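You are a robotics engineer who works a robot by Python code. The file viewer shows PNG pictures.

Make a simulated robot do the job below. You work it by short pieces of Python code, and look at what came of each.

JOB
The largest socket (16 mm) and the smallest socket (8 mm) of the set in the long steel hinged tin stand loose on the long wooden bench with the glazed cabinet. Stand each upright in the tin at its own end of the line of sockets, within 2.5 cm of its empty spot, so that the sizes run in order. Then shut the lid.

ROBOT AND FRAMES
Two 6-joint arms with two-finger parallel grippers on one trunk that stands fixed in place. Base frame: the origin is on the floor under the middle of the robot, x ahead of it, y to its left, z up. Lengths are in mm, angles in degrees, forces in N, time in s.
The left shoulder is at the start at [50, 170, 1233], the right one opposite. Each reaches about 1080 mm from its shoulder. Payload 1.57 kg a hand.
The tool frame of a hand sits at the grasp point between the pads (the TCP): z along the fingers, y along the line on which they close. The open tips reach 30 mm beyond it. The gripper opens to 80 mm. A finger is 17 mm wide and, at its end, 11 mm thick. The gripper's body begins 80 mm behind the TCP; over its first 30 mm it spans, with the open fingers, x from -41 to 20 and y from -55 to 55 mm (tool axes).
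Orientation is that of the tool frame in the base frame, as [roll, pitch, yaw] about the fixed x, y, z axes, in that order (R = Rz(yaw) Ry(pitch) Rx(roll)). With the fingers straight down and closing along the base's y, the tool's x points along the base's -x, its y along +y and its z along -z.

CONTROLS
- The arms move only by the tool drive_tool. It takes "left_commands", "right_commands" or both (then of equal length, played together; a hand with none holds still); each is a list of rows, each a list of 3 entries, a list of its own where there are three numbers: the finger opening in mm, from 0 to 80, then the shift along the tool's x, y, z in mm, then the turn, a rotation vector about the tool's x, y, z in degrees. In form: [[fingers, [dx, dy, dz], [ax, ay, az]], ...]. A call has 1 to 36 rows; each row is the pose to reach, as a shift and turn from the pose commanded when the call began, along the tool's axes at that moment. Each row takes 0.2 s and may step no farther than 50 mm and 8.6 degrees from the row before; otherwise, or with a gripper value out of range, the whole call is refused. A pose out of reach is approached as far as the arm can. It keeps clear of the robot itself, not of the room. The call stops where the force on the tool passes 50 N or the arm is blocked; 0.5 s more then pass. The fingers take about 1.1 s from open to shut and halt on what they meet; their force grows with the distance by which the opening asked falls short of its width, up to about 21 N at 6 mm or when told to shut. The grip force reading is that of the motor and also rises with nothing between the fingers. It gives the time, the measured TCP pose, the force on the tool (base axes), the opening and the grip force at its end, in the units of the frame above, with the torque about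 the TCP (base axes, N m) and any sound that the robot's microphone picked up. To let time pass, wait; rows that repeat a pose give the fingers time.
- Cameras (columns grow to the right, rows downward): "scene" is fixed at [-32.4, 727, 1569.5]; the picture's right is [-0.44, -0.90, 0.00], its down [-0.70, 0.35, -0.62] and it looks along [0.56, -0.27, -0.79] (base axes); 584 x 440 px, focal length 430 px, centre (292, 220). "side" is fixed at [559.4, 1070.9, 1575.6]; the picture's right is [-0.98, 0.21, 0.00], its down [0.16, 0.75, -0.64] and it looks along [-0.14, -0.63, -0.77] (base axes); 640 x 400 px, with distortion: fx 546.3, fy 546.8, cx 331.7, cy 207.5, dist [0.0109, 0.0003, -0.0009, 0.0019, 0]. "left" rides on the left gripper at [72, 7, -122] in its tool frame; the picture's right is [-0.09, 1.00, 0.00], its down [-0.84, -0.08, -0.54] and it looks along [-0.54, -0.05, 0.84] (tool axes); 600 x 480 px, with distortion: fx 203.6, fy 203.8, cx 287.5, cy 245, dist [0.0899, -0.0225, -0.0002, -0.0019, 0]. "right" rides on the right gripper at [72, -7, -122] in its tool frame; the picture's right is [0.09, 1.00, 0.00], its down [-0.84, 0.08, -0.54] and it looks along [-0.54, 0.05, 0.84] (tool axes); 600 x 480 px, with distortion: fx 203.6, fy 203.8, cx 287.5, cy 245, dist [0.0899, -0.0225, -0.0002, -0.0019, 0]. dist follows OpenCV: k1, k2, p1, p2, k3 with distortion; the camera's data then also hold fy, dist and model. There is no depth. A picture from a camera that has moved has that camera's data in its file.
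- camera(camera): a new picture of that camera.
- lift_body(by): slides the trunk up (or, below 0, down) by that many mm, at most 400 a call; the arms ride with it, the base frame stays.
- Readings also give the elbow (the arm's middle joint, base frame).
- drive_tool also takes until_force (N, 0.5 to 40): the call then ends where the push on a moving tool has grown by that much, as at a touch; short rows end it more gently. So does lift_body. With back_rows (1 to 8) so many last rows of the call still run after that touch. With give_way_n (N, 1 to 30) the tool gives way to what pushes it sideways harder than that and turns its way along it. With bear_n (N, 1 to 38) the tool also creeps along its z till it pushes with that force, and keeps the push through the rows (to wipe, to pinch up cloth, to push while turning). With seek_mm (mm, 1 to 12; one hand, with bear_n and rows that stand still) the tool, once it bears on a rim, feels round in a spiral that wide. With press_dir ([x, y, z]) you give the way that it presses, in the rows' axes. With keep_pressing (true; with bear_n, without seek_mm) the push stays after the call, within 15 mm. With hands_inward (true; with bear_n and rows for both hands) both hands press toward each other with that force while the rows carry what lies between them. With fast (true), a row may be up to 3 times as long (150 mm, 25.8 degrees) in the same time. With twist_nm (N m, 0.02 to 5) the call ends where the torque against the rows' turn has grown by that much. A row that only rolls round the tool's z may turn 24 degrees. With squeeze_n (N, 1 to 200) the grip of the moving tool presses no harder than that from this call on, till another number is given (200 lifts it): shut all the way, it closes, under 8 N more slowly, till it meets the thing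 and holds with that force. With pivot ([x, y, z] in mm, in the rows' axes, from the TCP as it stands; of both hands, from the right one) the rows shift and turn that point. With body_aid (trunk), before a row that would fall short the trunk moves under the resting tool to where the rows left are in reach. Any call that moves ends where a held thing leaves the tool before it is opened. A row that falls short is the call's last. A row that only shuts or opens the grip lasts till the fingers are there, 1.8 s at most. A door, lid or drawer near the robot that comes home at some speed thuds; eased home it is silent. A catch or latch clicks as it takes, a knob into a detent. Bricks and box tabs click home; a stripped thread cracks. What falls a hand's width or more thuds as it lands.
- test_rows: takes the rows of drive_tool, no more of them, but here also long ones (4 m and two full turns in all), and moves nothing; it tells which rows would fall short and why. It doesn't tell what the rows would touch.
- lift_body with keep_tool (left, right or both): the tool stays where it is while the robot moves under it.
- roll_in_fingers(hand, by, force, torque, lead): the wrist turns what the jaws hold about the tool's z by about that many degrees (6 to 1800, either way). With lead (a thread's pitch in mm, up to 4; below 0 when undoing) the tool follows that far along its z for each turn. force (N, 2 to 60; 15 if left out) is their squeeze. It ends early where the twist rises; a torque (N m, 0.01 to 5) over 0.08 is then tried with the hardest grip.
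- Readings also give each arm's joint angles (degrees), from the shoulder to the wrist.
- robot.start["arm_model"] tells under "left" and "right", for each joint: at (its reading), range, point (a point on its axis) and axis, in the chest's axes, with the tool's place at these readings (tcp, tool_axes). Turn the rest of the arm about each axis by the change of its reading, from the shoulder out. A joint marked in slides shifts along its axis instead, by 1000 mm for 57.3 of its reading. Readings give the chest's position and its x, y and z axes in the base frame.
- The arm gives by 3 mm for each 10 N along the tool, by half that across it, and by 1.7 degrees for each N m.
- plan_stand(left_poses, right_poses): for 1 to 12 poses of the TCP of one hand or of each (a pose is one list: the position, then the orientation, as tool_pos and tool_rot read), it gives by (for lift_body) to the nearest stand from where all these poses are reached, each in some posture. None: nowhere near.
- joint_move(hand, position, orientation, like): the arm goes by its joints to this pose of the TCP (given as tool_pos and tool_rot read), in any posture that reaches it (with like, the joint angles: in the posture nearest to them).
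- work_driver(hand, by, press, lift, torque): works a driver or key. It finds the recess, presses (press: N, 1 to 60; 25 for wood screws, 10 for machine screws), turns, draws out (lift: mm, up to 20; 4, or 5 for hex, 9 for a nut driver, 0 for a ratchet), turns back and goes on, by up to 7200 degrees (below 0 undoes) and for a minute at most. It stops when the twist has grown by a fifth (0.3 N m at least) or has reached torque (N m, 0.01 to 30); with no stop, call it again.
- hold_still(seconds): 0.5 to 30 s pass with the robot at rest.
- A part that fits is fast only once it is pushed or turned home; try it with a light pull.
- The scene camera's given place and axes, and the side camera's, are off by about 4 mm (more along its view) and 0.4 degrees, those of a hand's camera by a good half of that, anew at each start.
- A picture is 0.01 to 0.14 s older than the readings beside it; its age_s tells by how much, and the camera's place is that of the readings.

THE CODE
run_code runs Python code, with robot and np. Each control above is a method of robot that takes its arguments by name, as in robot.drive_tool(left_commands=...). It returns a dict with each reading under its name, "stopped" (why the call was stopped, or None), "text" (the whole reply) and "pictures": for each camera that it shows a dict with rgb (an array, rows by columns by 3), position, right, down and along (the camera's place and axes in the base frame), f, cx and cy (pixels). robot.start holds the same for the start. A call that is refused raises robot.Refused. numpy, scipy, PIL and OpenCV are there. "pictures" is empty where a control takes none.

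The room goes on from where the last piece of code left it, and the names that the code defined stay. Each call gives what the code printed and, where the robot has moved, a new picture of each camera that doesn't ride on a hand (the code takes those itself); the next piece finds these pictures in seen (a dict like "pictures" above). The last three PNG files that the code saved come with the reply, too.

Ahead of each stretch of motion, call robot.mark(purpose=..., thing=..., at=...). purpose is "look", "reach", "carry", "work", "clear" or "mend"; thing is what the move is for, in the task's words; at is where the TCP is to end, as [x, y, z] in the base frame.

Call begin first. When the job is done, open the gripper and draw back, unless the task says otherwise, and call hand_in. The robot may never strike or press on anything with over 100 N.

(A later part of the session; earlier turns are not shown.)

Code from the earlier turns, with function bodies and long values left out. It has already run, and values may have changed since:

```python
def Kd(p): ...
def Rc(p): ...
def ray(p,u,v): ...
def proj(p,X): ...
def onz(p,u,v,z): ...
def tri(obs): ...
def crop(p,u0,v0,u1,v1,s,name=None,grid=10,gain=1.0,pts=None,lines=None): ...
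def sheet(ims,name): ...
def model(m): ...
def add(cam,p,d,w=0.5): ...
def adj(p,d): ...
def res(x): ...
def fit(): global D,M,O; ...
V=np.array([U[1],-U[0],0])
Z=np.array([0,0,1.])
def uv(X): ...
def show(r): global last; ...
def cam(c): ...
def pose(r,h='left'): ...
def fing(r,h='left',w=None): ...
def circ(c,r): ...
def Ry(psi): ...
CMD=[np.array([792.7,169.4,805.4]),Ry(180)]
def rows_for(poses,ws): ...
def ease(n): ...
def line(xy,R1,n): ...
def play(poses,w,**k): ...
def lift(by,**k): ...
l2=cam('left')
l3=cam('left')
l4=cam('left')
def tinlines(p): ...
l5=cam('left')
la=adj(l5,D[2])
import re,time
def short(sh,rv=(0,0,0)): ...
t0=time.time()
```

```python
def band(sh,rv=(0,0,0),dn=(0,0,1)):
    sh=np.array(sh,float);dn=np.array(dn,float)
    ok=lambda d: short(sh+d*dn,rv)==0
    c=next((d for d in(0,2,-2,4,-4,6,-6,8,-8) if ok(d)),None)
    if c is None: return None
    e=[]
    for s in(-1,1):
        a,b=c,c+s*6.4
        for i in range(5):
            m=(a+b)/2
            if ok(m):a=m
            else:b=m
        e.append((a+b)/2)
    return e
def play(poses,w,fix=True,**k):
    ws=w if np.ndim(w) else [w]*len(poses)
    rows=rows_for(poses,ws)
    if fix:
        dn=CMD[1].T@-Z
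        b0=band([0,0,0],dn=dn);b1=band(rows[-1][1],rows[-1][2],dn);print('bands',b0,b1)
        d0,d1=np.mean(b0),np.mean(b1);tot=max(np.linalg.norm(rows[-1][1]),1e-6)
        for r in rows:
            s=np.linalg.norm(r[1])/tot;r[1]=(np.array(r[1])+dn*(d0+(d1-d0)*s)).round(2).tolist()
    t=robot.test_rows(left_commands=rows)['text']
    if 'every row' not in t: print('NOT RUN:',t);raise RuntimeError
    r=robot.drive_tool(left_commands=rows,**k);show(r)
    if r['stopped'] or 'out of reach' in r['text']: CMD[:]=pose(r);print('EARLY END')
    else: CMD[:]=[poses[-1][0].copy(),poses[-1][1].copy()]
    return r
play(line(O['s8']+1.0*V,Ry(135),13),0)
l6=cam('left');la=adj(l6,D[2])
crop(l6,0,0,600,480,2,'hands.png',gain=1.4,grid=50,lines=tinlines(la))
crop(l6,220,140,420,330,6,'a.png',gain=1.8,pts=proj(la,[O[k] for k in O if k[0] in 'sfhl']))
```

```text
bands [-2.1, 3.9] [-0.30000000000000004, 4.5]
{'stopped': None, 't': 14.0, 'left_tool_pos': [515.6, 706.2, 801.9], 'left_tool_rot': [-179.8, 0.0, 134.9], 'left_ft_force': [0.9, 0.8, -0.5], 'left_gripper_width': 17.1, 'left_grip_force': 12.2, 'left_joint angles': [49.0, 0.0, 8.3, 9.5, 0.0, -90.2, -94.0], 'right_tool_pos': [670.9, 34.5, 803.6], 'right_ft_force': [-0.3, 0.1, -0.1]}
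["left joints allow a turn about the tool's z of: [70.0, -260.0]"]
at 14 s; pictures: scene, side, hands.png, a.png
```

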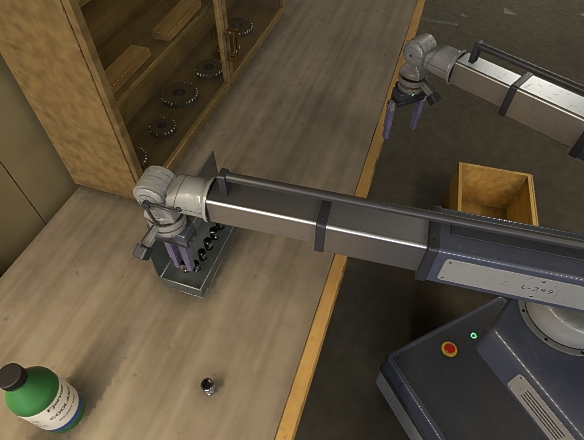

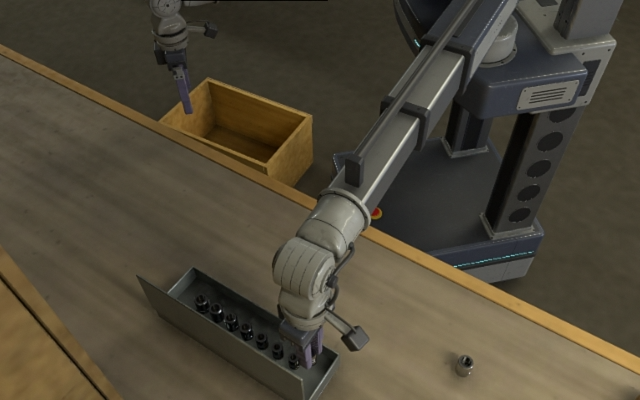

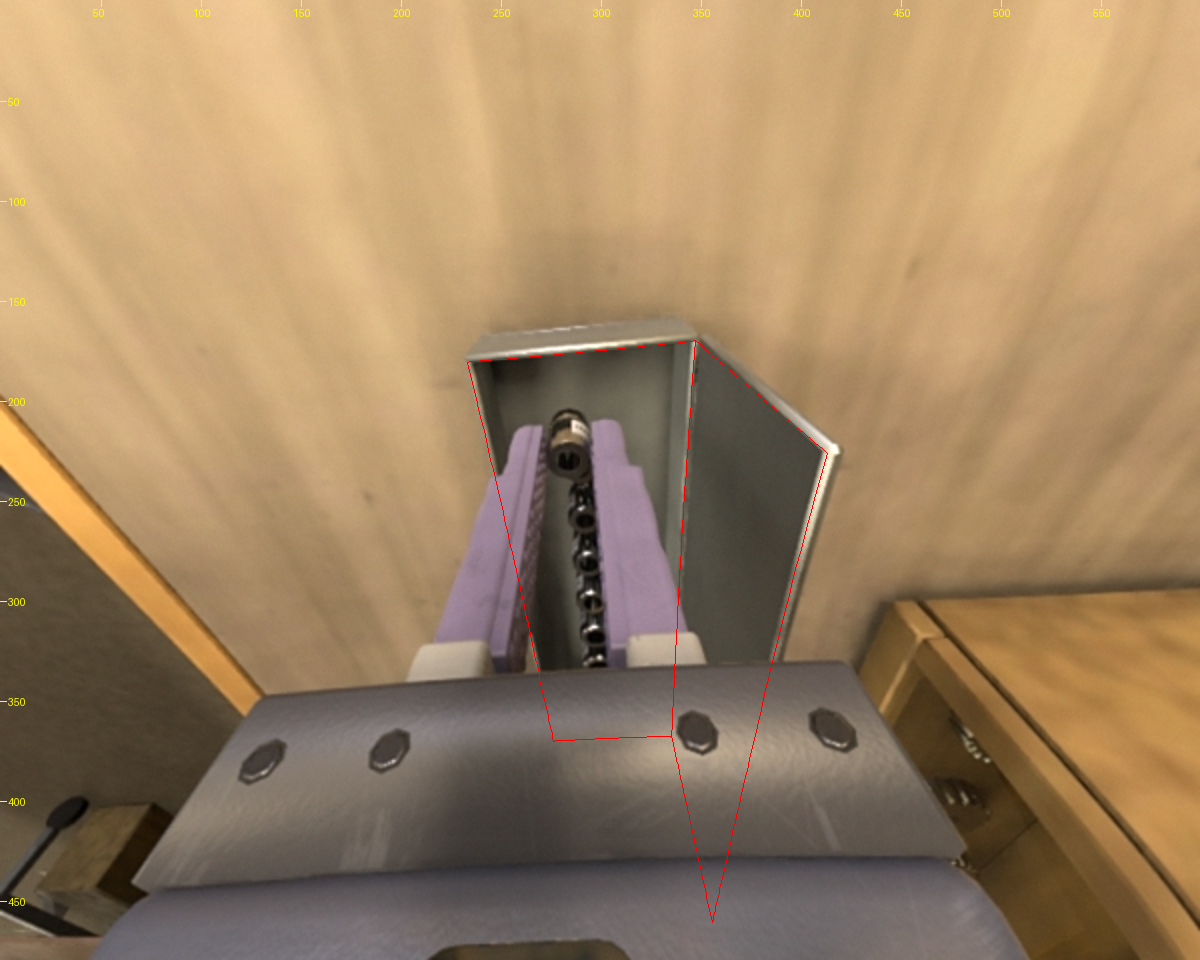

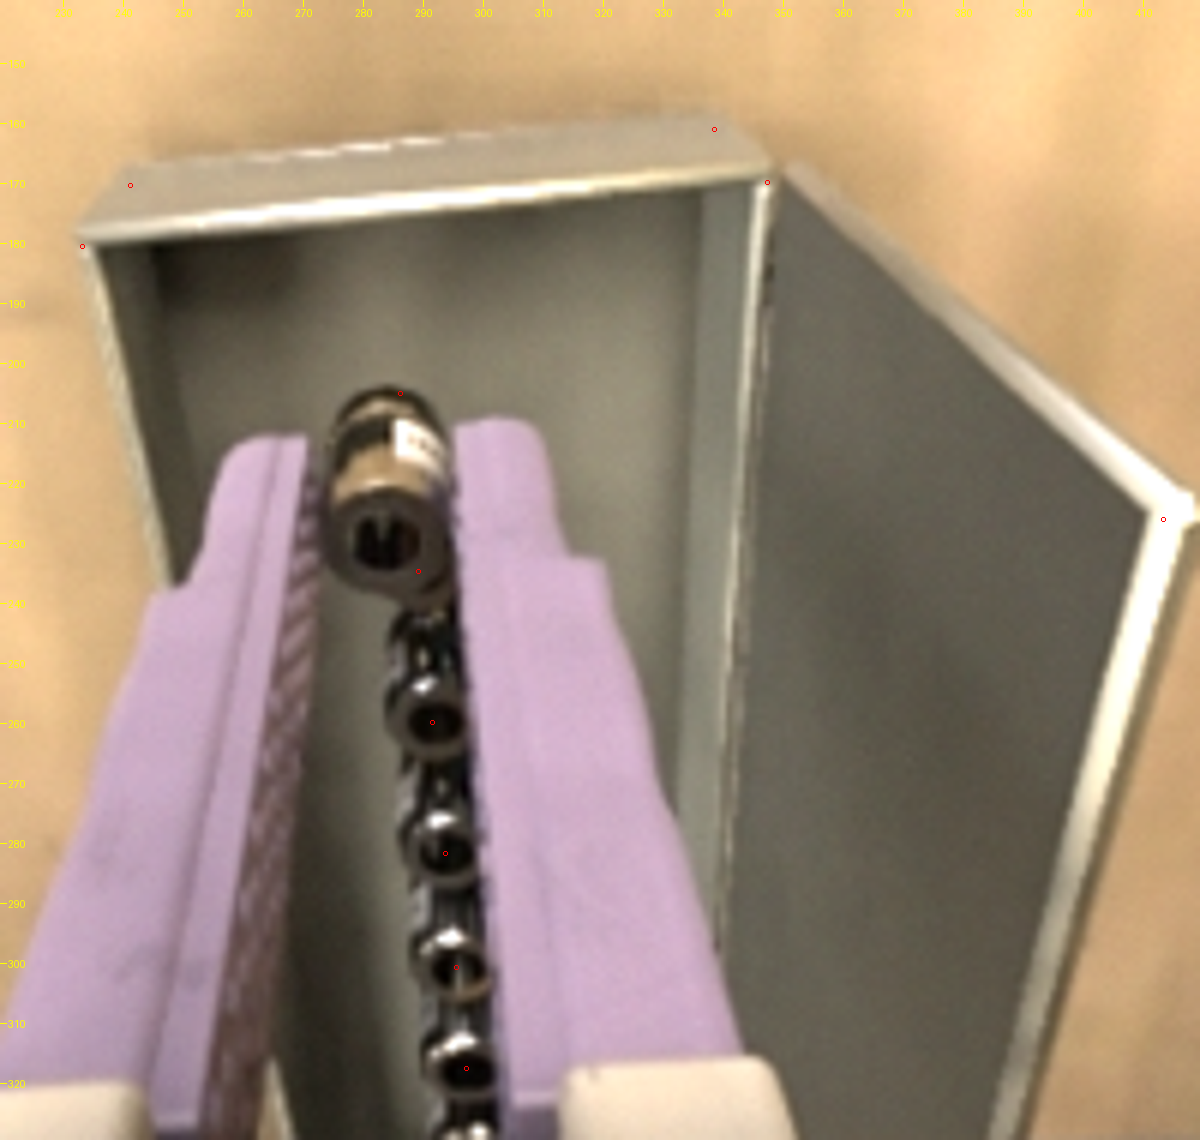

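```python
p,R=pose(last)
lidin=R.T@(onz(la,411,225,843)-p)
o,r_=ray(la,424,331);ot=R.T@(o-p);rt_=R.T@r_;body=ot+rt_*(-80-ot[2])/rt_[2]
print('lid inner top in tool',lidin,'body corner',body)
assert lidin[1]-body[1]>6
lift(-56,until_force=3)
l7=cam('left');la=adj(l7,D[2])
crop(l7,0,0,600,480,2,'hands.png',gain=1.3,grid=50)
crop(l7,230,170,350,330,7,'a.png',gain=1.6,pts=proj(la,[O[k] for k in O if k[0] in 's']))
```

```text
lid inner top in tool [ 28.05  55.47 -41.29] body corner [ 11.8   43.78 -80.  ]
{'stopped': 'the force on the tool changed by as much as was asked; the commanded pose is now the measured one', 't': 18.2, 'left_tool_pos': [514.1, 705.4, 748.3], 'left_tool_rot': [-179.8, 0.0, 134.9], 'left_ft_force': [0.1, -0.4, -0.1], 'left_gripper_width': 17.1, 'left_grip_force': 12.5, 'left_joint angles': [49.0, 0.0, 8.2, 9.4, 0.0, -90.2, -94.0], 'right_tool_pos': [669.6, 32.9, 748.6], 'right_ft_force': [1.0, 0.0, -0.1]}
['stopped: the force on the tool changed by as much as was asked; the commanded pose is now the measured one']
at 18 s; pictures: scene, side, hands.png, a.png
```

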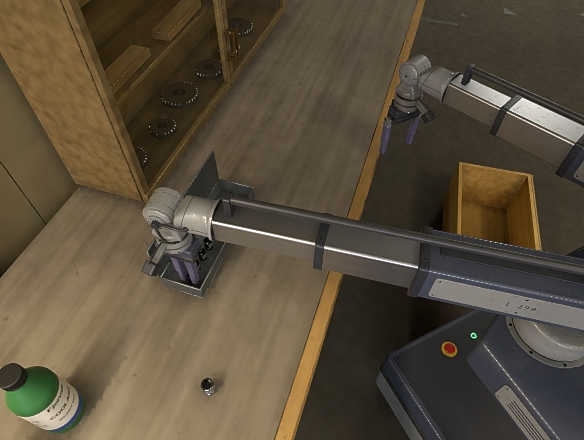

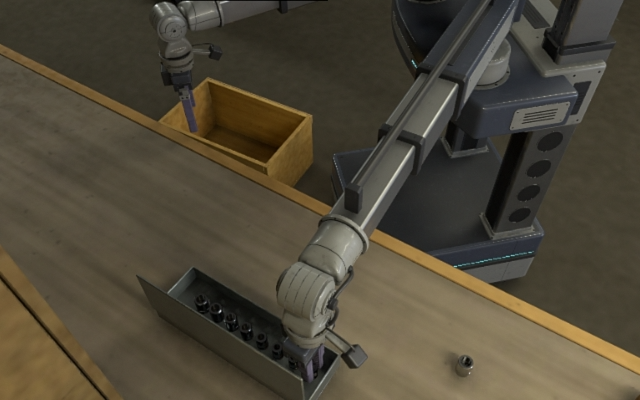

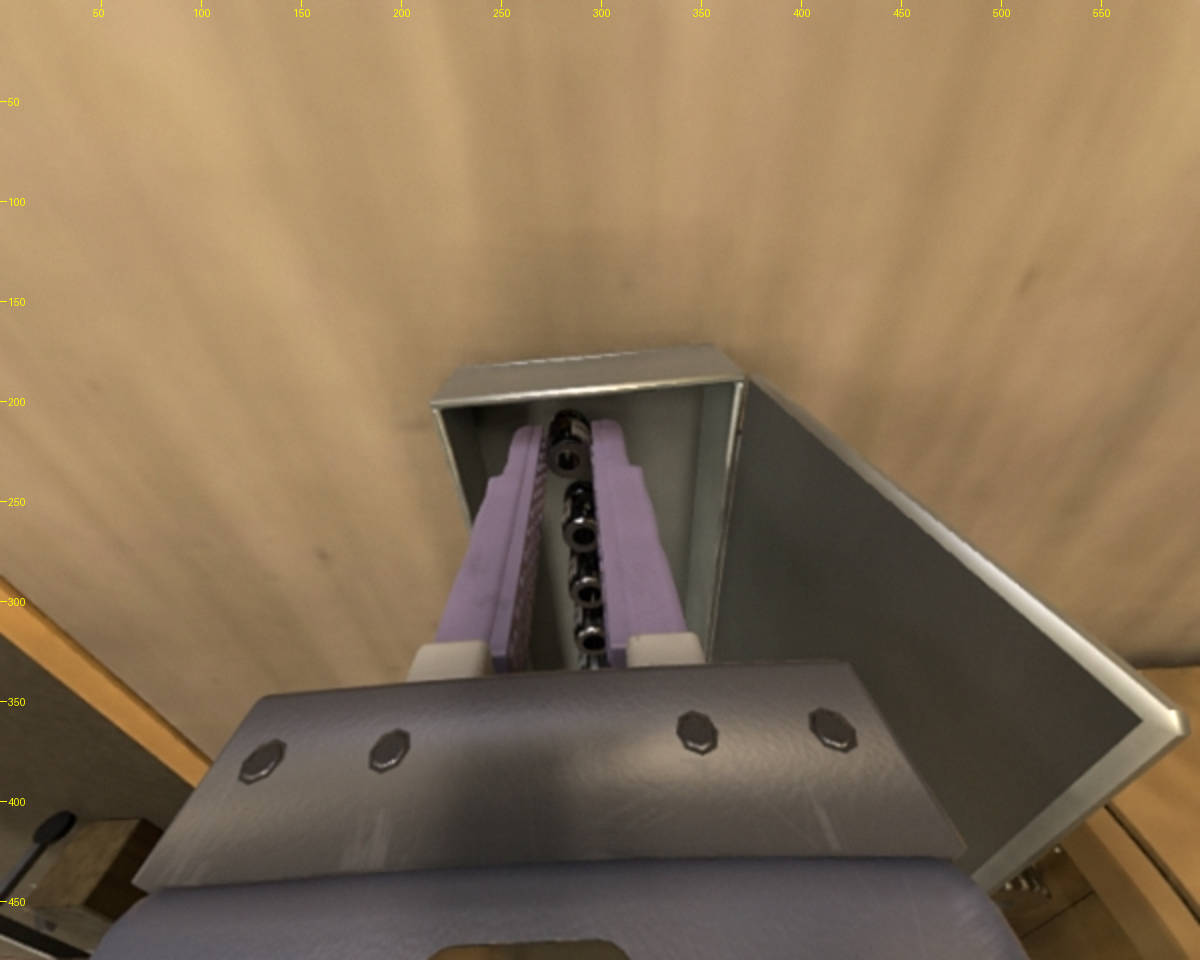

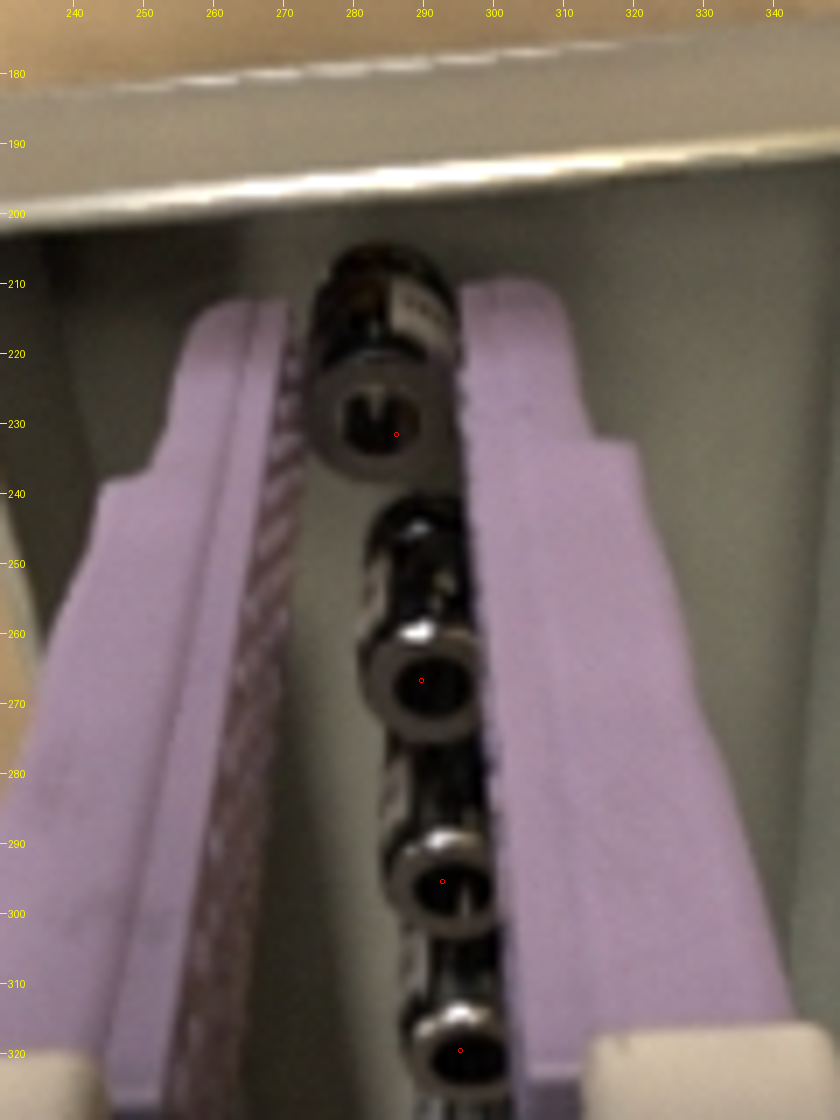

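```python
robot.mark(purpose='clear',thing='smallest socket (8 mm)',at=[515,705,802])
play([tuple(CMD)],33,fix=False)
lift(54)
l8=cam('left');la=adj(l8,D[2])
crop(l8,220,140,420,330,5,'a.png',gain=1.5,pts=proj(la,[O[k] for k in O if k[0] in 's']))
robot.mark(purpose='reach',thing='largest socket (16 mm)',at=[268,750,749])
CMD[0][:2]=[515.1,705.6]
n=9
play(line(O['B']+1.5*V,Ry(135),n),46)
l9=cam('left');la=adj(l9,D[2])
crop(l9,230,140,350,250,8,'b.png',gain=1.3,lines=[proj(la,l) for l in fing(last)]+[proj(la,circ(O['B'],12)),proj(la,circ(O['B0'],12))])
```

```text
{'stopped': None, 't': 19.4, 'left_tool_pos': [514.2, 705.6, 748.3], 'left_tool_rot': [-179.7, 0.1, 134.9], 'left_ft_force': [0.3, 0.5, 0.3], 'left_gripper_width': 33.1, 'left_grip_force': 0.1, 'left_joint angles': [49.0, 0.0, 8.3, 9.4, 0.0, -90.2, -94.0], 'right_tool_pos': [669.6, 32.9, 748.6], 'right_ft_force': [0.8, -0.6, -0.3]}
["left joints allow a turn about the tool's z of: [70.0, -260.0]"]
{'stopped': None, 't': 20.7, 'left_tool_pos': [514.9, 705.0, 802.2], 'left_tool_rot': [-179.7, 0.0, 134.9], 'left_ft_force': [0.4, 0.1, -1.2], 'left_gripper_width': 33.1, 'left_grip_force': 0.0, 'left_joint angles': [49.0, 0.0, 8.2, 9.4, 0.0, -90.2, -94.0], 'right_tool_pos': [671.1, 32.4, 802.6], 'right_ft_force': [0.4, 0.2, -0.8]}
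bands [-2.9000000000000004, 3.1] [-3.1, 1.9]
{'stopped': None, 't': 22.2, 'left_tool_pos': [362.0, 733.4, 800.7], 'left_tool_rot': [-179.7, 0.2, 135.0], 'left_ft_force': [0.8, 0.3, 0.1], 'left_gripper_width': 46.0, 'left_grip_force': 0.1, 'left_joint angles': [61.1, 0.0, 6.4, 7.6, 0.1, -90.2, -106.1], 'right_tool_pos': [671.0, 32.2, 802.5], 'right_ft_force': [-0.6, -0.4, 1.7]}
["left hand out of reach, approached as far as the arm can: row 6 (row 6: the arm can't take that pose from this posture; short by 31.0 mm and 0.0 degrees)", "left joints allow a turn about the tool's z of: [60.0, -270.0]"]
EARLY END
at 22 s; pictures: scene, side, a.png, b.png
```

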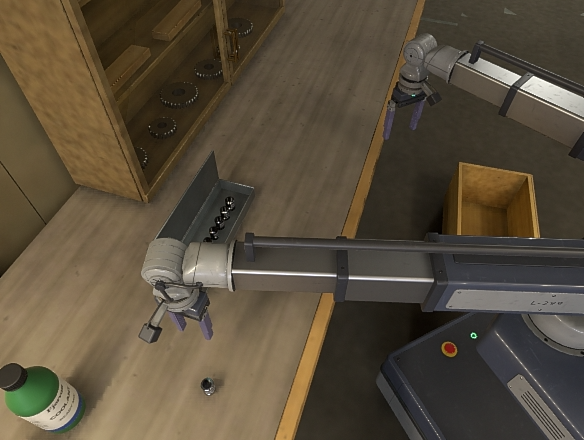

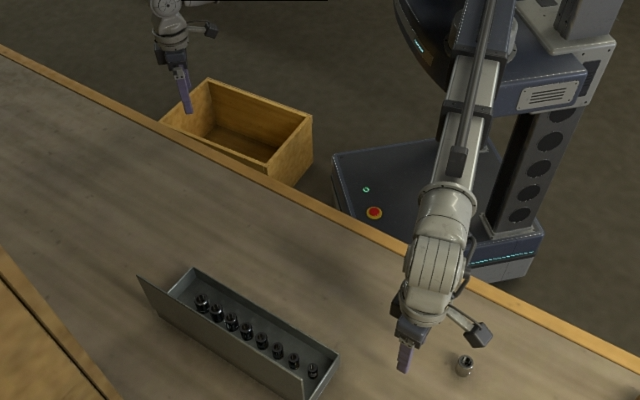

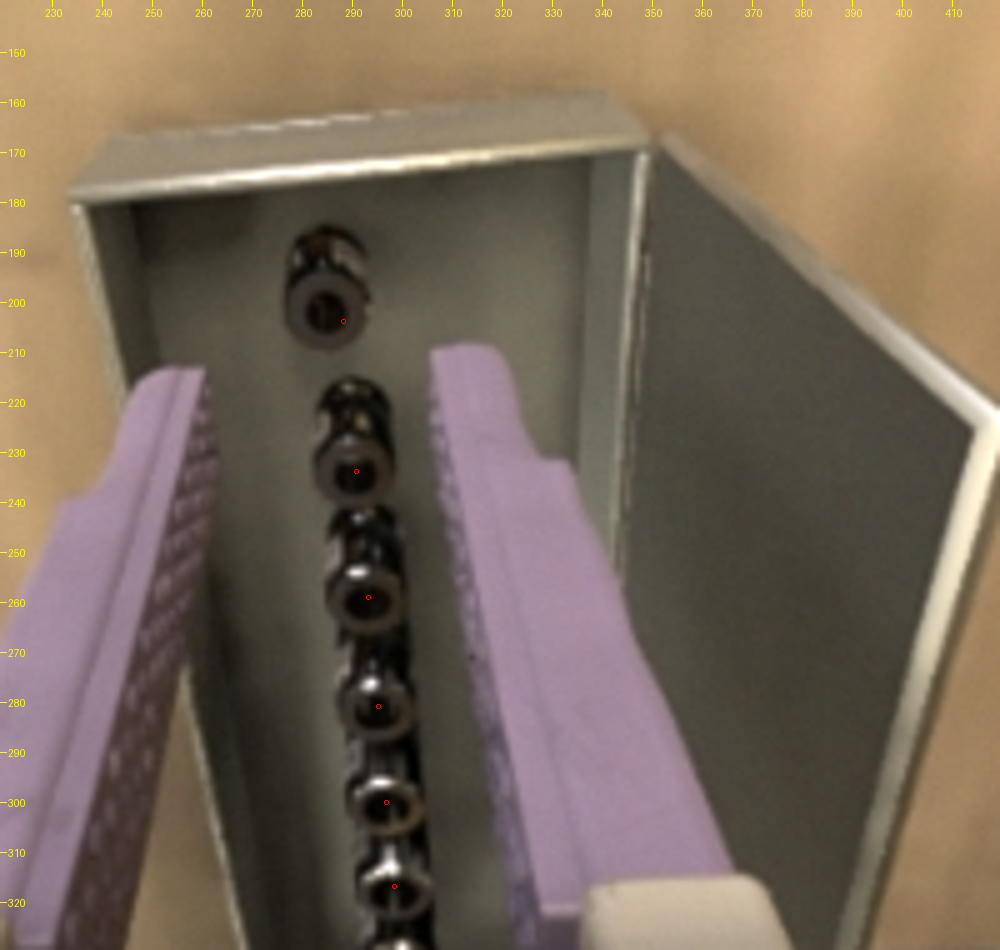

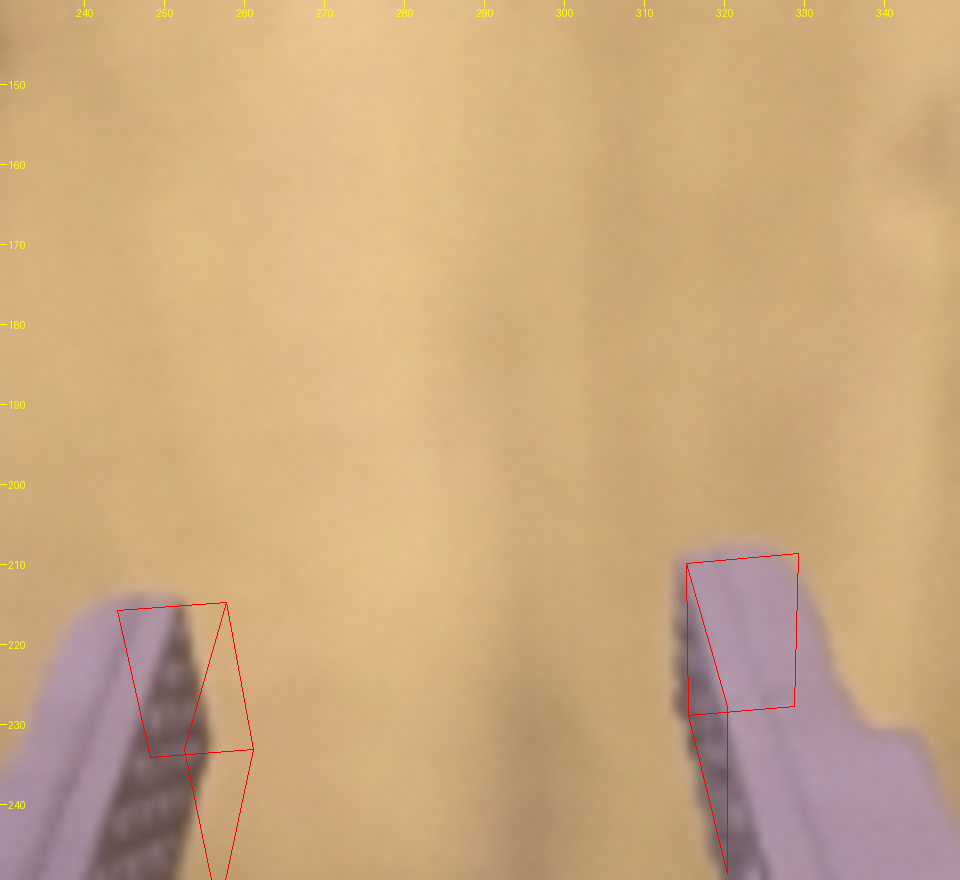

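```python
print(last['text'])
print(band([0,0,0]),band([10,0,0]),band([0,-10,0]),band([78,-54,0]),band([-200,0,0]),band([0,200,0]))
a=proj(la,O['B'])[0];print(a);a=a.astype(int)
crop(l9,a[0]-45,max(0,a[1]-45),a[0]+55,a[1]+45,9,'a.png',gain=1.2,lines=[proj(la,circ(O['B'],12)),proj(la,circ(O['B0'],12))])
crop(l7,200,160,600,380,3,'b.png',gain=1.2,grid=20)
```

```text
t: 22.2
left_tool_pos: [362.0, 733.4, 800.7]
left_tool_rot: [-179.7, 0.2, 135.0]
left_ft_force: [0.8, 0.3, 0.1]
left_wrist_torque: [-0.02, 0.0, 0.0]
left_gripper_width: 46.0
left_grip_force: 0.1
left_joint angles: [61.1, 0.0, 6.4, 7.6, 0.1, -90.2, -106.1]
left_elbow: [313.1, 648.5, 1022.9]
left hand out of reach, approached as far as the arm can: row 6 (row 6: the arm can't take that pose from this posture; short by 31.0 mm and 0.0 degrees)
right_tool_pos: [671.0, 32.2, 802.5]
right_tool_rot: [-180.0, 0.0, -180.0]
right_ft_force: [-0.6, -0.4, 1.7]
right_wrist_torque: [0.0, 0.01, 0.02]
right_gripper_width: 80.2
right_grip_force: 0.1
right_joint angles: [-18.1, 0.0, 8.0, 6.5, 0.0, -90.0, 18.1]
right_elbow: [576.2, 1.4, 1023.8]
left joints allow a turn about the tool's z of: [60.0, -270.0]
trunk travel left (down, up): [-528.0, 442.0]
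chest position: [1.1, 1.2, 1022.5]
chest axes: [[1.0, -0.0003, -0.0002], [0.0003, 1.0, -0.001], [0.0002, 0.001, 1.0]]
[-3.5, 2.5000000000000004] [-2.9000000000000004, 2.1] [-2.9000000000000004, 2.1] [-2.7, 2.3000000000000003] [-5.300000000000001, 0.1] [-5.9, 0.1]
[202.52 111.15]
at 22 s; pictures: scene, side, a.png, b.png
```

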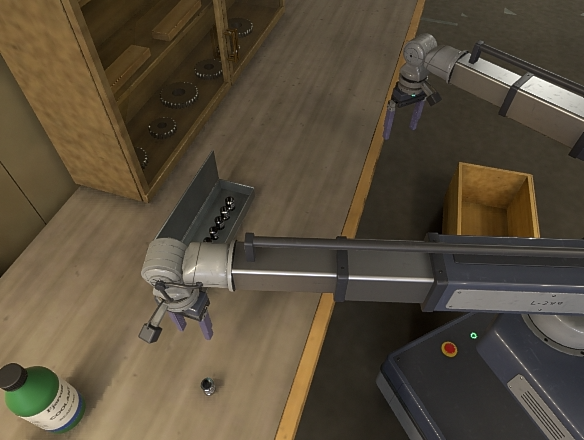

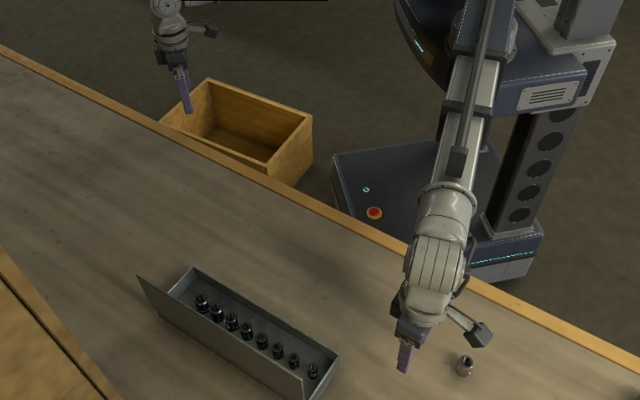

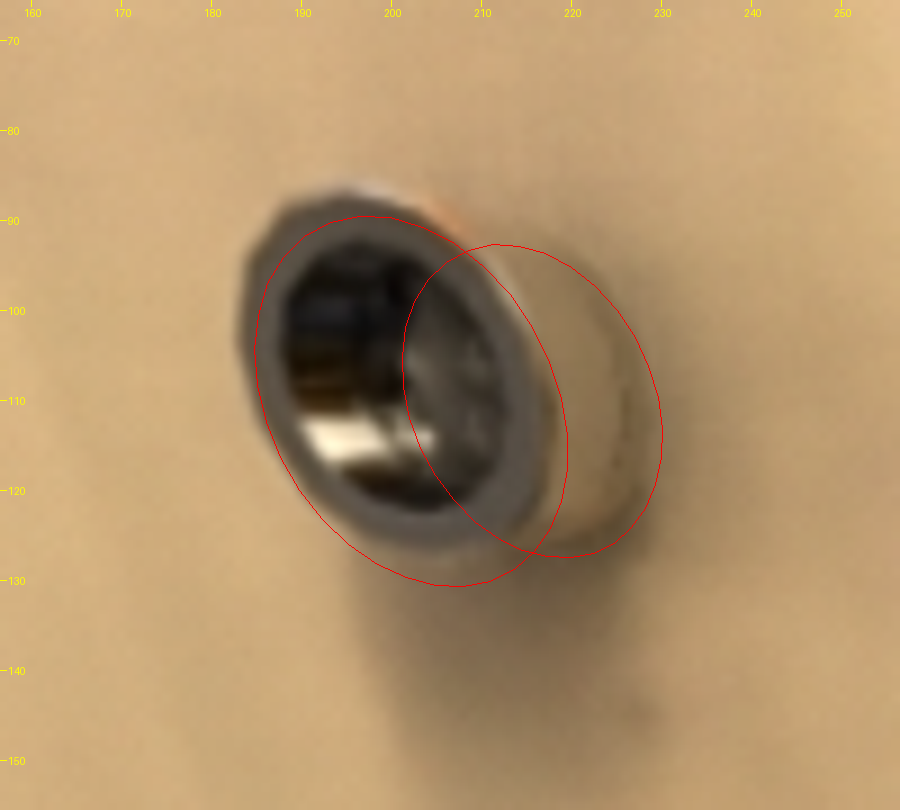

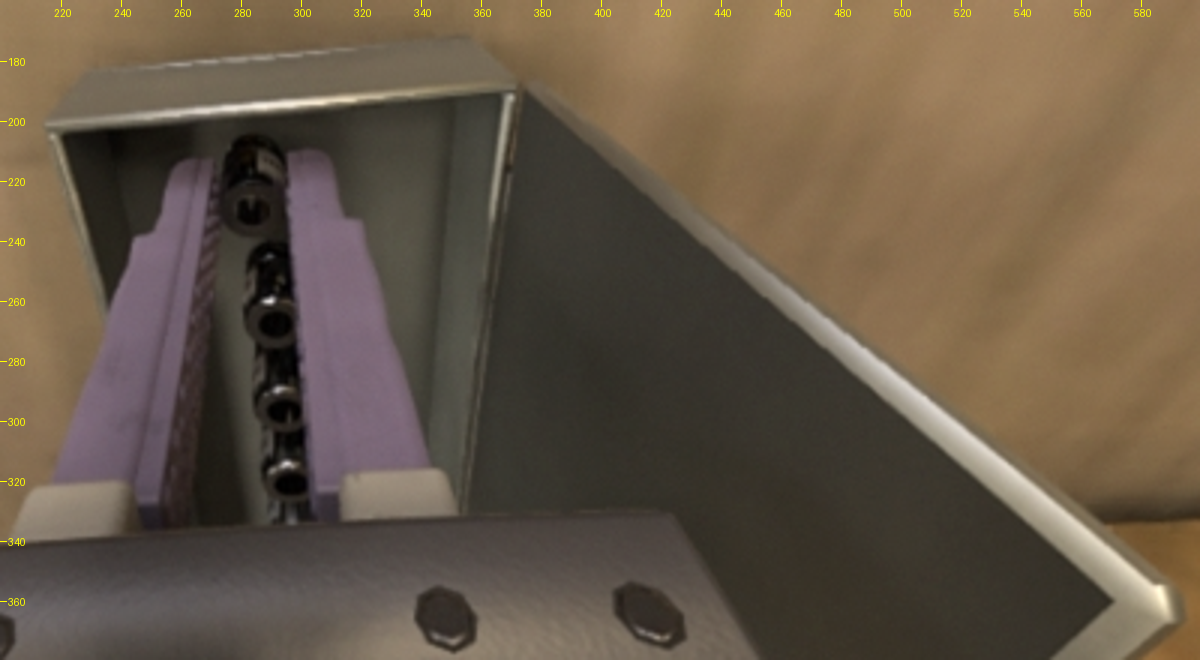

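```python
def centre(rows,dn,fr=(10,10.33,10.67)):
    out=[]
    for d in fr:
        r=rows[-1];ex=[r[0],(np.array(r[1])+dn*d).tolist(),r[2]]
        t=robot.test_rows(left_commands=rows+[ex])['text']
        m=re.search(r'\(row (\d+):.*?short by ([\d.]+) mm',t)
        if not m or int(m[1])!=len(rows)+1: print(t);return None
        out.append(d-float(m[2]))
    return float(np.mean(out))
def level(rows,dn,fr=(10,10.33,10.67)):
    out=[];d=0;ds=[]
    for r in rows:
        q=[r[0],(np.array(r[1])+dn*d).tolist(),r[2]]
        c=centre(out+[q],dn,fr)
        d+=c;ds.append(round(d,1))
        out.append([r[0],(np.array(r[1])+dn*d).round(2).tolist(),r[2]])
    return out,ds
dn=np.array([0,0,1.])
for e,n in (((78,-54),5),((-128,88),8),((-400,90),14)):
    rows=[[46,[e[0]*k/n,e[1]*k/n,0],[0,0,0]] for k in range(0,n+1)]
    print(e,level(rows,dn)[1])
```

```text
(78, -54) [-0.7, -1.3, -1.7, -2.3, -2.3, -2.3]
(-128, 88) [-0.7, -1.7, -2.0, -2.3, -2.7, -2.7, -2.3, -2.7, -2.7]
(-400, 90) [-0.7, -1.3, -2.0, -2.3, -2.7, -2.7, -2.7, -2.7, -2.7, -2.7, -2.3, -2.0, -1.7, -1.3, -1.0]
at 22 s; pictures: scene, side
```

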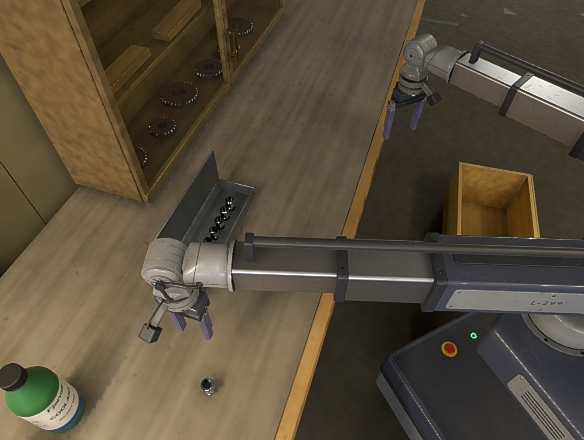

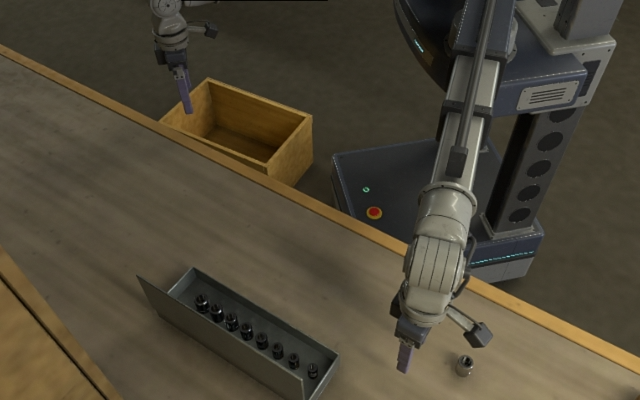

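```python
def okrows(rows): return 'every row' in robot.test_rows(left_commands=rows)['text']
def edges(rows,dn,it=5,sides=(-1,1)):
    r=rows[-1];e=[]
    for s in sides:
        a,b=0,s*6.4
        for i in range(it):
            m=(a+b)/2
            if okrows(rows+[[r[0],(np.array(r[1])+dn*m).tolist(),r[2]]]):a=m
            else:b=m
        e.append(round((a+b)/2,1))
    return e
for e,n in (((78,-54),3),((-128,88),4),((-400,90),6)):
    rows=[[46,[e[0]*k/n,e[1]*k/n,0],[0,0,0]] for k in range(1,n+1)]
    out=[];d=0;log=[]
    for r in rows:
        q=[r[0],(np.array(r[1])+dn*d).tolist(),r[2]]
        ed=edges(out+[q],dn);log.append((round(d+ed[0],1),round(d+ed[1],1)));d+=np.mean(ed)
        out.append([r[0],(np.array(r[1])+dn*d).tolist(),r[2]])
    print(e,log)
```

```text
(78, -54) [(-3.7, 2.3), (-4.2, 1.8), (-4.5, 1.3)]
(-128, 88) [(-3.7, 2.3), (-4.2, 1.8), (-4.9, 1.1), (-5.4, 0.6)]
(-400, 90) [(-4.3, 1.7), (-5.2, 0.8), (-5.7, 0.1), (-5.7, 0.3), (-5.6, 0.4), (-5.3, 0.7)]
at 22 s; pictures: scene, side
```

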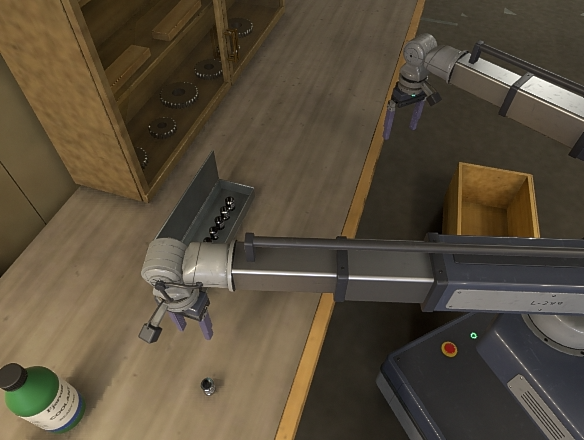

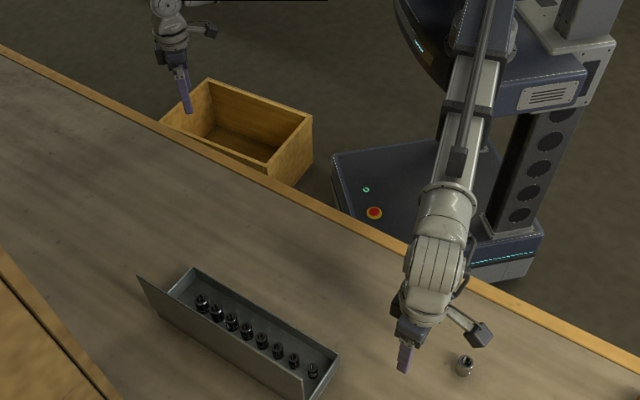

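```python
def level(rows,dn,minstep=25):
    out=[];d=0;lastp=None;S=[0];Ds=[np.mean(edges([[rows[0][0],[0,0,0],[0,0,0]]],dn))];d=Ds[0]
    pts=np.array([[0]*6]+[list(r[1])+[3*a for a in r[2]] for r in rows]);s=np.r_[0,np.cumsum(np.linalg.norm(np.diff(pts,axis=0),axis=1))]
    for i,r in enumerate(rows):
        if s[i+1]-S[-1]>=minstep or (i==len(rows)-1 and s[i+1]>S[-1]):
            q=[r[0],(np.array(r[1])+dn*d).tolist(),r[2]]
            d+=np.mean(edges(out+[q],dn));S.append(s[i+1]);Ds.append(d)
        out.append([r[0],(np.array(r[1])+dn*d).tolist(),r[2]])
    ds=np.interp(s[1:],S,Ds)
    return [[r[0],(np.array(r[1])+dn*d).round(2).tolist(),r[2]] for r,d in zip(rows,ds)],ds
def prep(poses,w,fix=True):
    ws=w if np.ndim(w) else [w]*len(poses)
    rows=rows_for(poses,ws)
    if fix:
        rows,ds=level(rows,CMD[1].T@-Z);print('dz',ds.round(1))
    t=robot.test_rows(left_commands=rows)['text']
    if 'every row' not in t: print('NOT RUN:',t);raise RuntimeError
    return rows
def play(poses,w,fix=True,rows=None,**k):
    rows=rows or prep(poses,w,fix)
    r=robot.drive_tool(left_commands=rows,**k);show(r)
    if r['stopped'] or 'out of reach' in r['text']: CMD[:]=pose(r);print('EARLY END')
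    else: CMD[:]=[poses[-1][0].copy(),poses[-1][1].copy()]
    return r
add('left',l9,dict(B=(200.4,107.8),B0=(214.3,109)),1.0)
add('left',l8,dict(s9=(290.3,234.3),s10=(292.8,259.7),s11=(294.8,281),s12=(296.7,300.3),s13=(298.3,317)),0.8)
fit();print(O['B'])
CMD[1]=Ry(135)
play(line(O['B']+1.5*V,Ry(135),5),46)
l10=cam('left');la=adj(l10,D[2])
crop(l10,230,140,350,250,8,'b.png',gain=1.2,lines=[proj(la,l) for l in fing(last)]+[proj(la,circ(O['B'],11.5)),proj(la,circ(O['B0'],11.5))])
```

```text
cost 22.457050726185663 150
{'cx': (610.9, 0.9), 'cy': (616.9, 0.9), 'th': (135.0, 0.1), 'L': (317.7, 0.7), 'W': (98.3, 0.7), 'zt': (705.0, 1.8), 'H': (36.4, 0.7), 'LL': (102.6, 0.8), 'la': (91.8, 0.5), 'pit': (33.0, 0.1), 's0': (-1.5, 0.4), 'sv': (-5.5, 0.5), 'h15': (33.8, 0.8), 'dh': (0.3, 0.3), 'ax': (707.0, 0.9), 'ay': (248.9, 0.8), 'ah': (28.4, 0.8), 'bx': (267.4, 1.2), 'by': (750.2, 0.9), 'bh': (33.9, 1.6)}
[[ 3.13 -0.55 -3.54  0.14 -0.43 -0.13]
 [ 0.99  0.03 -0.36 -0.05 -0.04 -0.13]
 [ 1.3  -0.35  2.73 -0.01 -0.22  0.12]
 [ 2.19  0.13 -1.45  0.05 -0.1  -0.14]]
[267.36 750.18 738.85]
dz [-0.7 -1.4 -1.7 -2.1 -2.2]
{'stopped': None, 't': 23.7, 'left_tool_pos': [267.3, 751.9, 802.6], 'left_tool_rot': [-179.7, 0.1, 135.0], 'left_ft_force': [-0.3, 0.3, -0.2], 'left_gripper_width': 46.0, 'left_grip_force': 0.0, 'left_joint angles': [69.5, 0.0, 5.8, 6.9, 0.0, -90.3, -114.5], 'right_tool_pos': [670.9, 32.4, 802.9], 'right_ft_force': [-0.7, -0.7, 0.5]}
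["left joints allow a turn about the tool's z of: [50.0, -280.0]"]
at 24 s; pictures: scene, side, b.png
```

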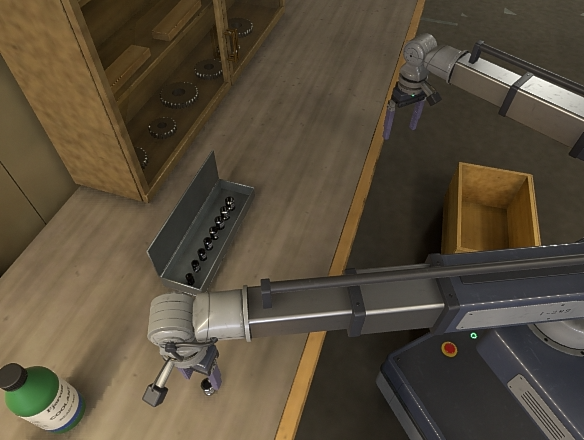

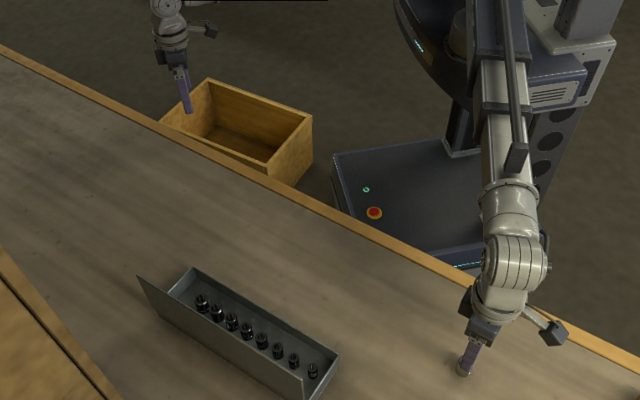

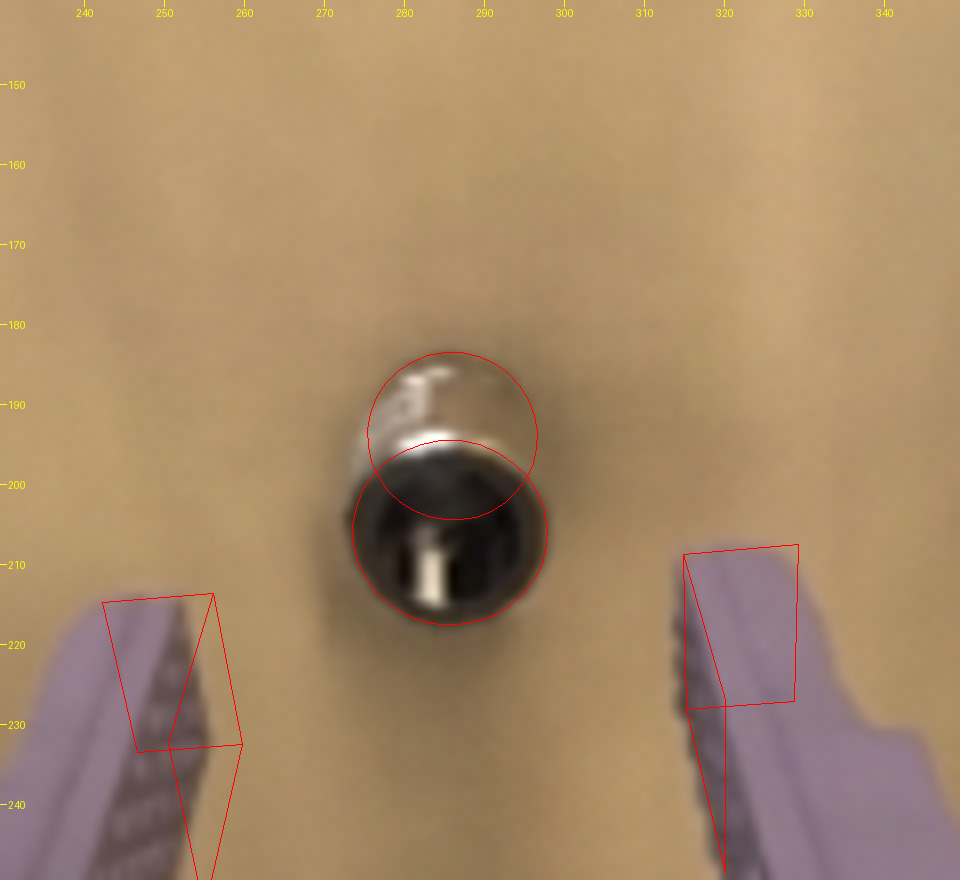

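```python
lift(-55)
play([tuple(CMD)],0,fix=False,squeeze_n=14)
l11=cam('left');la=adj(l11,D[2]);zB=last['left_tool_pos'][2]
crop(l11,230,170,350,270,8,'a.png',gain=1.2,lines=[proj(la,circ(O['B'],11.5)),proj(la,circ(O['B0'],11.5))])
assert 19<last['left_gripper_width']<28
robot.mark(purpose='carry',thing='largest socket (16 mm)',at=[round(O['s16'][0]),round(O['s16'][1]),751])
lift(57)
l12=cam('left')
crop(l12,230,170,350,270,8,'b.png',gain=1.2)
p,R=pose(last);la=adj(l12,D[2])
```

```text
{'stopped': None, 't': 24.7, 'left_tool_pos': [266.7, 752.7, 746.6], 'left_tool_rot': [-179.7, 0.1, 135.0], 'left_ft_force': [0.0, 0.0, -0.7], 'left_gripper_width': 46.0, 'left_grip_force': 0.1, 'left_joint angles': [69.6, 0.0, 5.8, 6.9, -0.1, -90.3, -114.5], 'right_tool_pos': [668.5, 33.8, 746.6], 'right_ft_force': [0.7, 0.2, 0.6]}
{'stopped': None, 't': 26.2, 'left_tool_pos': [266.4, 751.1, 748.1], 'left_tool_rot': [-179.8, 0.2, 135.0], 'left_ft_force': [-0.3, 0.5, 0.3], 'left_gripper_width': 26.2, 'left_grip_force': 12.2, 'left_joint angles': [69.5, 0.0, 5.8, 6.9, 0.0, -90.2, -114.5], 'right_tool_pos': [670.4, 33.4, 747.8], 'right_ft_force': [0.1, -0.2, -1.1]}
["left joints allow a turn about the tool's z of: [50.0, -280.0]"]
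{'stopped': None, 't': 27.5, 'left_tool_pos': [265.7, 752.1, 804.7], 'left_tool_rot': [-179.8, 0.2, 135.0], 'left_ft_force': [-0.3, 0.4, -0.1], 'left_gripper_width': 26.2, 'left_grip_force': 12.7, 'left_joint angles': [69.6, 0.0, 5.8, 6.9, 0.0, -90.2, -114.6], 'right_tool_pos': [670.7, 35.5, 805.4], 'right_ft_force': [-0.3, 1.1, 0.8]}
at 27 s; pictures: scene, side, a.png, b.png
```

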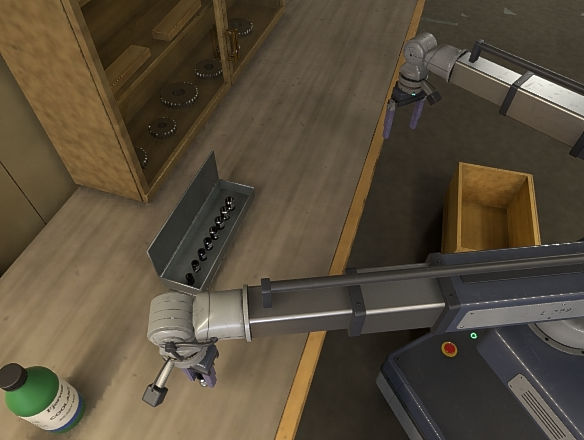

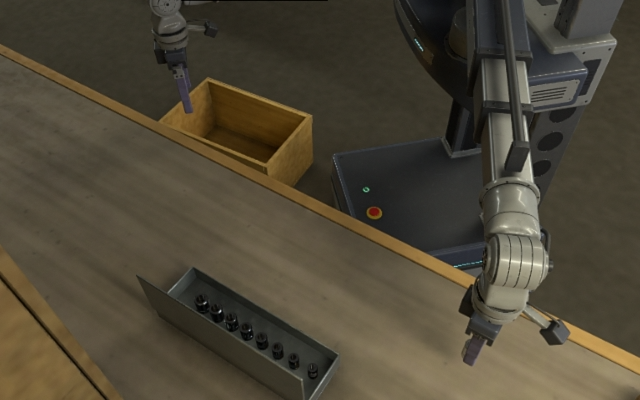

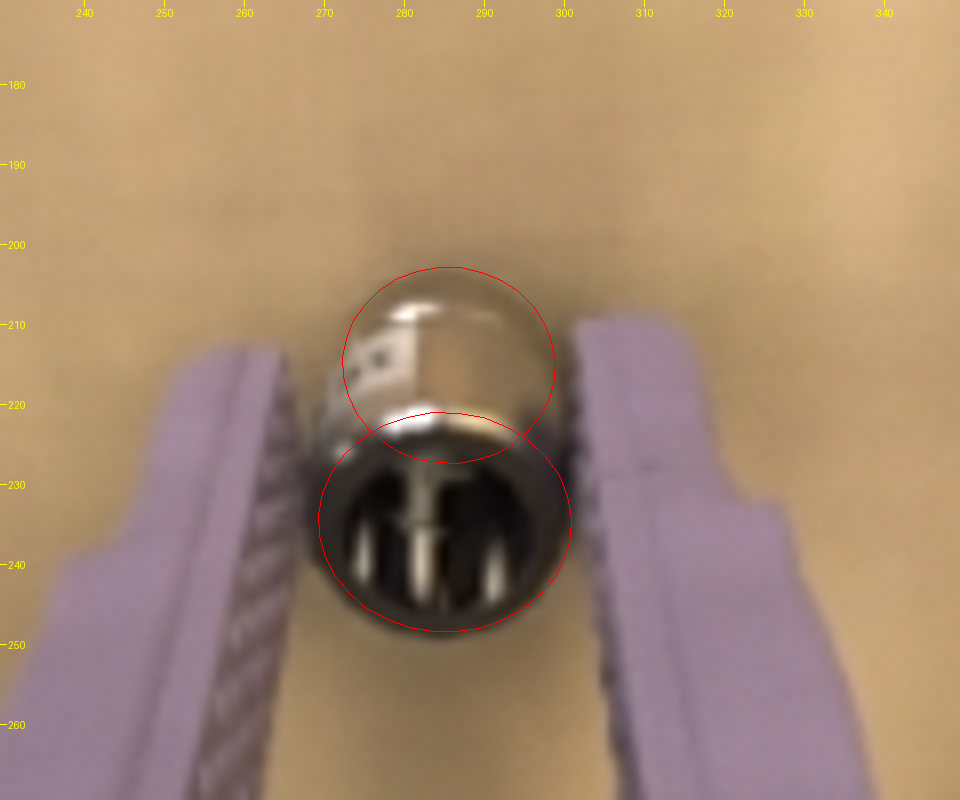

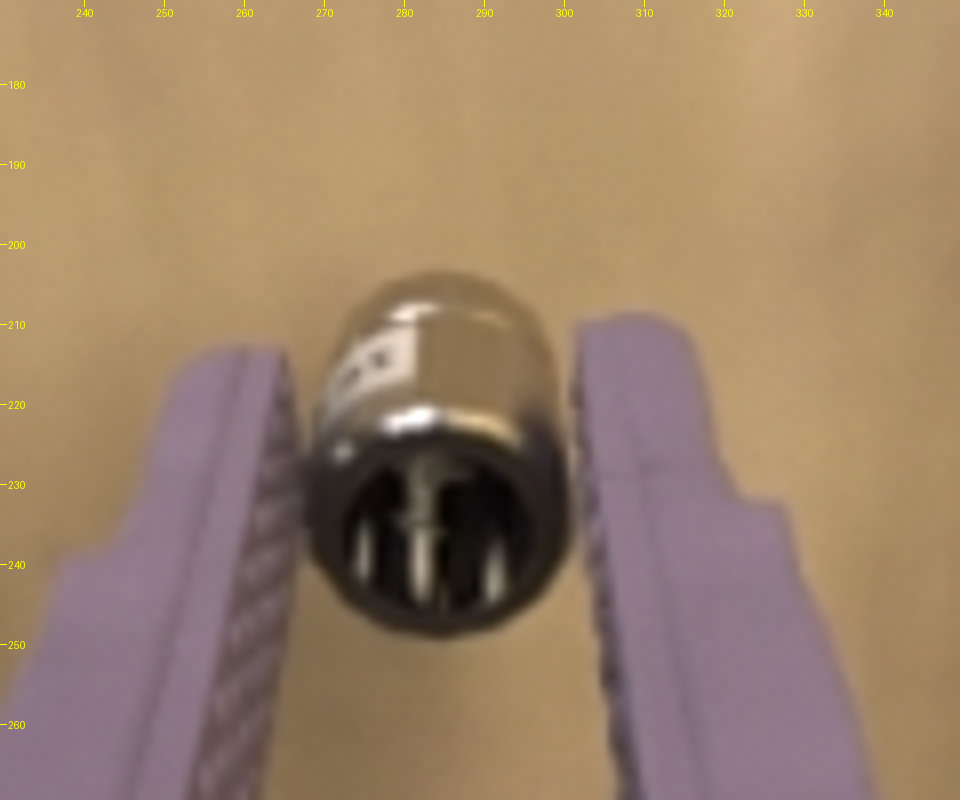

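```python
CMD[0][:2]=[266.8,751.7]
play(line(O['s16']+2.0*V,Ry(135),18),0)
l13=cam('left');la=adj(l13,D[2])
crop(l13,0,0,600,480,2,'hands.png',gain=1.3,grid=50,lines=tinlines(la))
p,R=pose(last)
held=onz(la,284.2,236,p[2]-9);print('held top',uv(held),'spot',uv(O['s16']))
crop(l13,220,110,380,290,6,'a.png',gain=1.5,pts=proj(la,[O[k] for k in O if k[0] in 'sfh']),lines=[proj(la,circ(np.r_[held[:2],741],12.5))])
```

```text
dz [ 0.1 -0.  -0.2 -0.4 -0.7 -0.7 -0.6 -0.5 -0.6 -0.5 -0.4 -0.1  0.4  0.7
  0.9  1.   0.6  0.5]
{'stopped': None, 't': 31.4, 'left_tool_pos': [704.0, 520.2, 803.4], 'left_tool_rot': [-179.8, 0.2, 135.0], 'left_ft_force': [-0.4, 0.4, -0.6], 'left_gripper_width': 26.2, 'left_grip_force': 12.1, 'left_joint angles': [28.2, 0.0, 9.3, 10.3, 0.1, -90.1, -73.2], 'right_tool_pos': [671.1, 33.6, 803.1], 'right_ft_force': [0.5, 0.4, 1.0]}
["left joints allow a turn about the tool's z of: [90.0, -240.0]"]
held top [-135.66   -5.23  794.4 ] spot [-132.56   -5.75  739.08]
at 31 s; pictures: scene, side, hands.png, a.png
```

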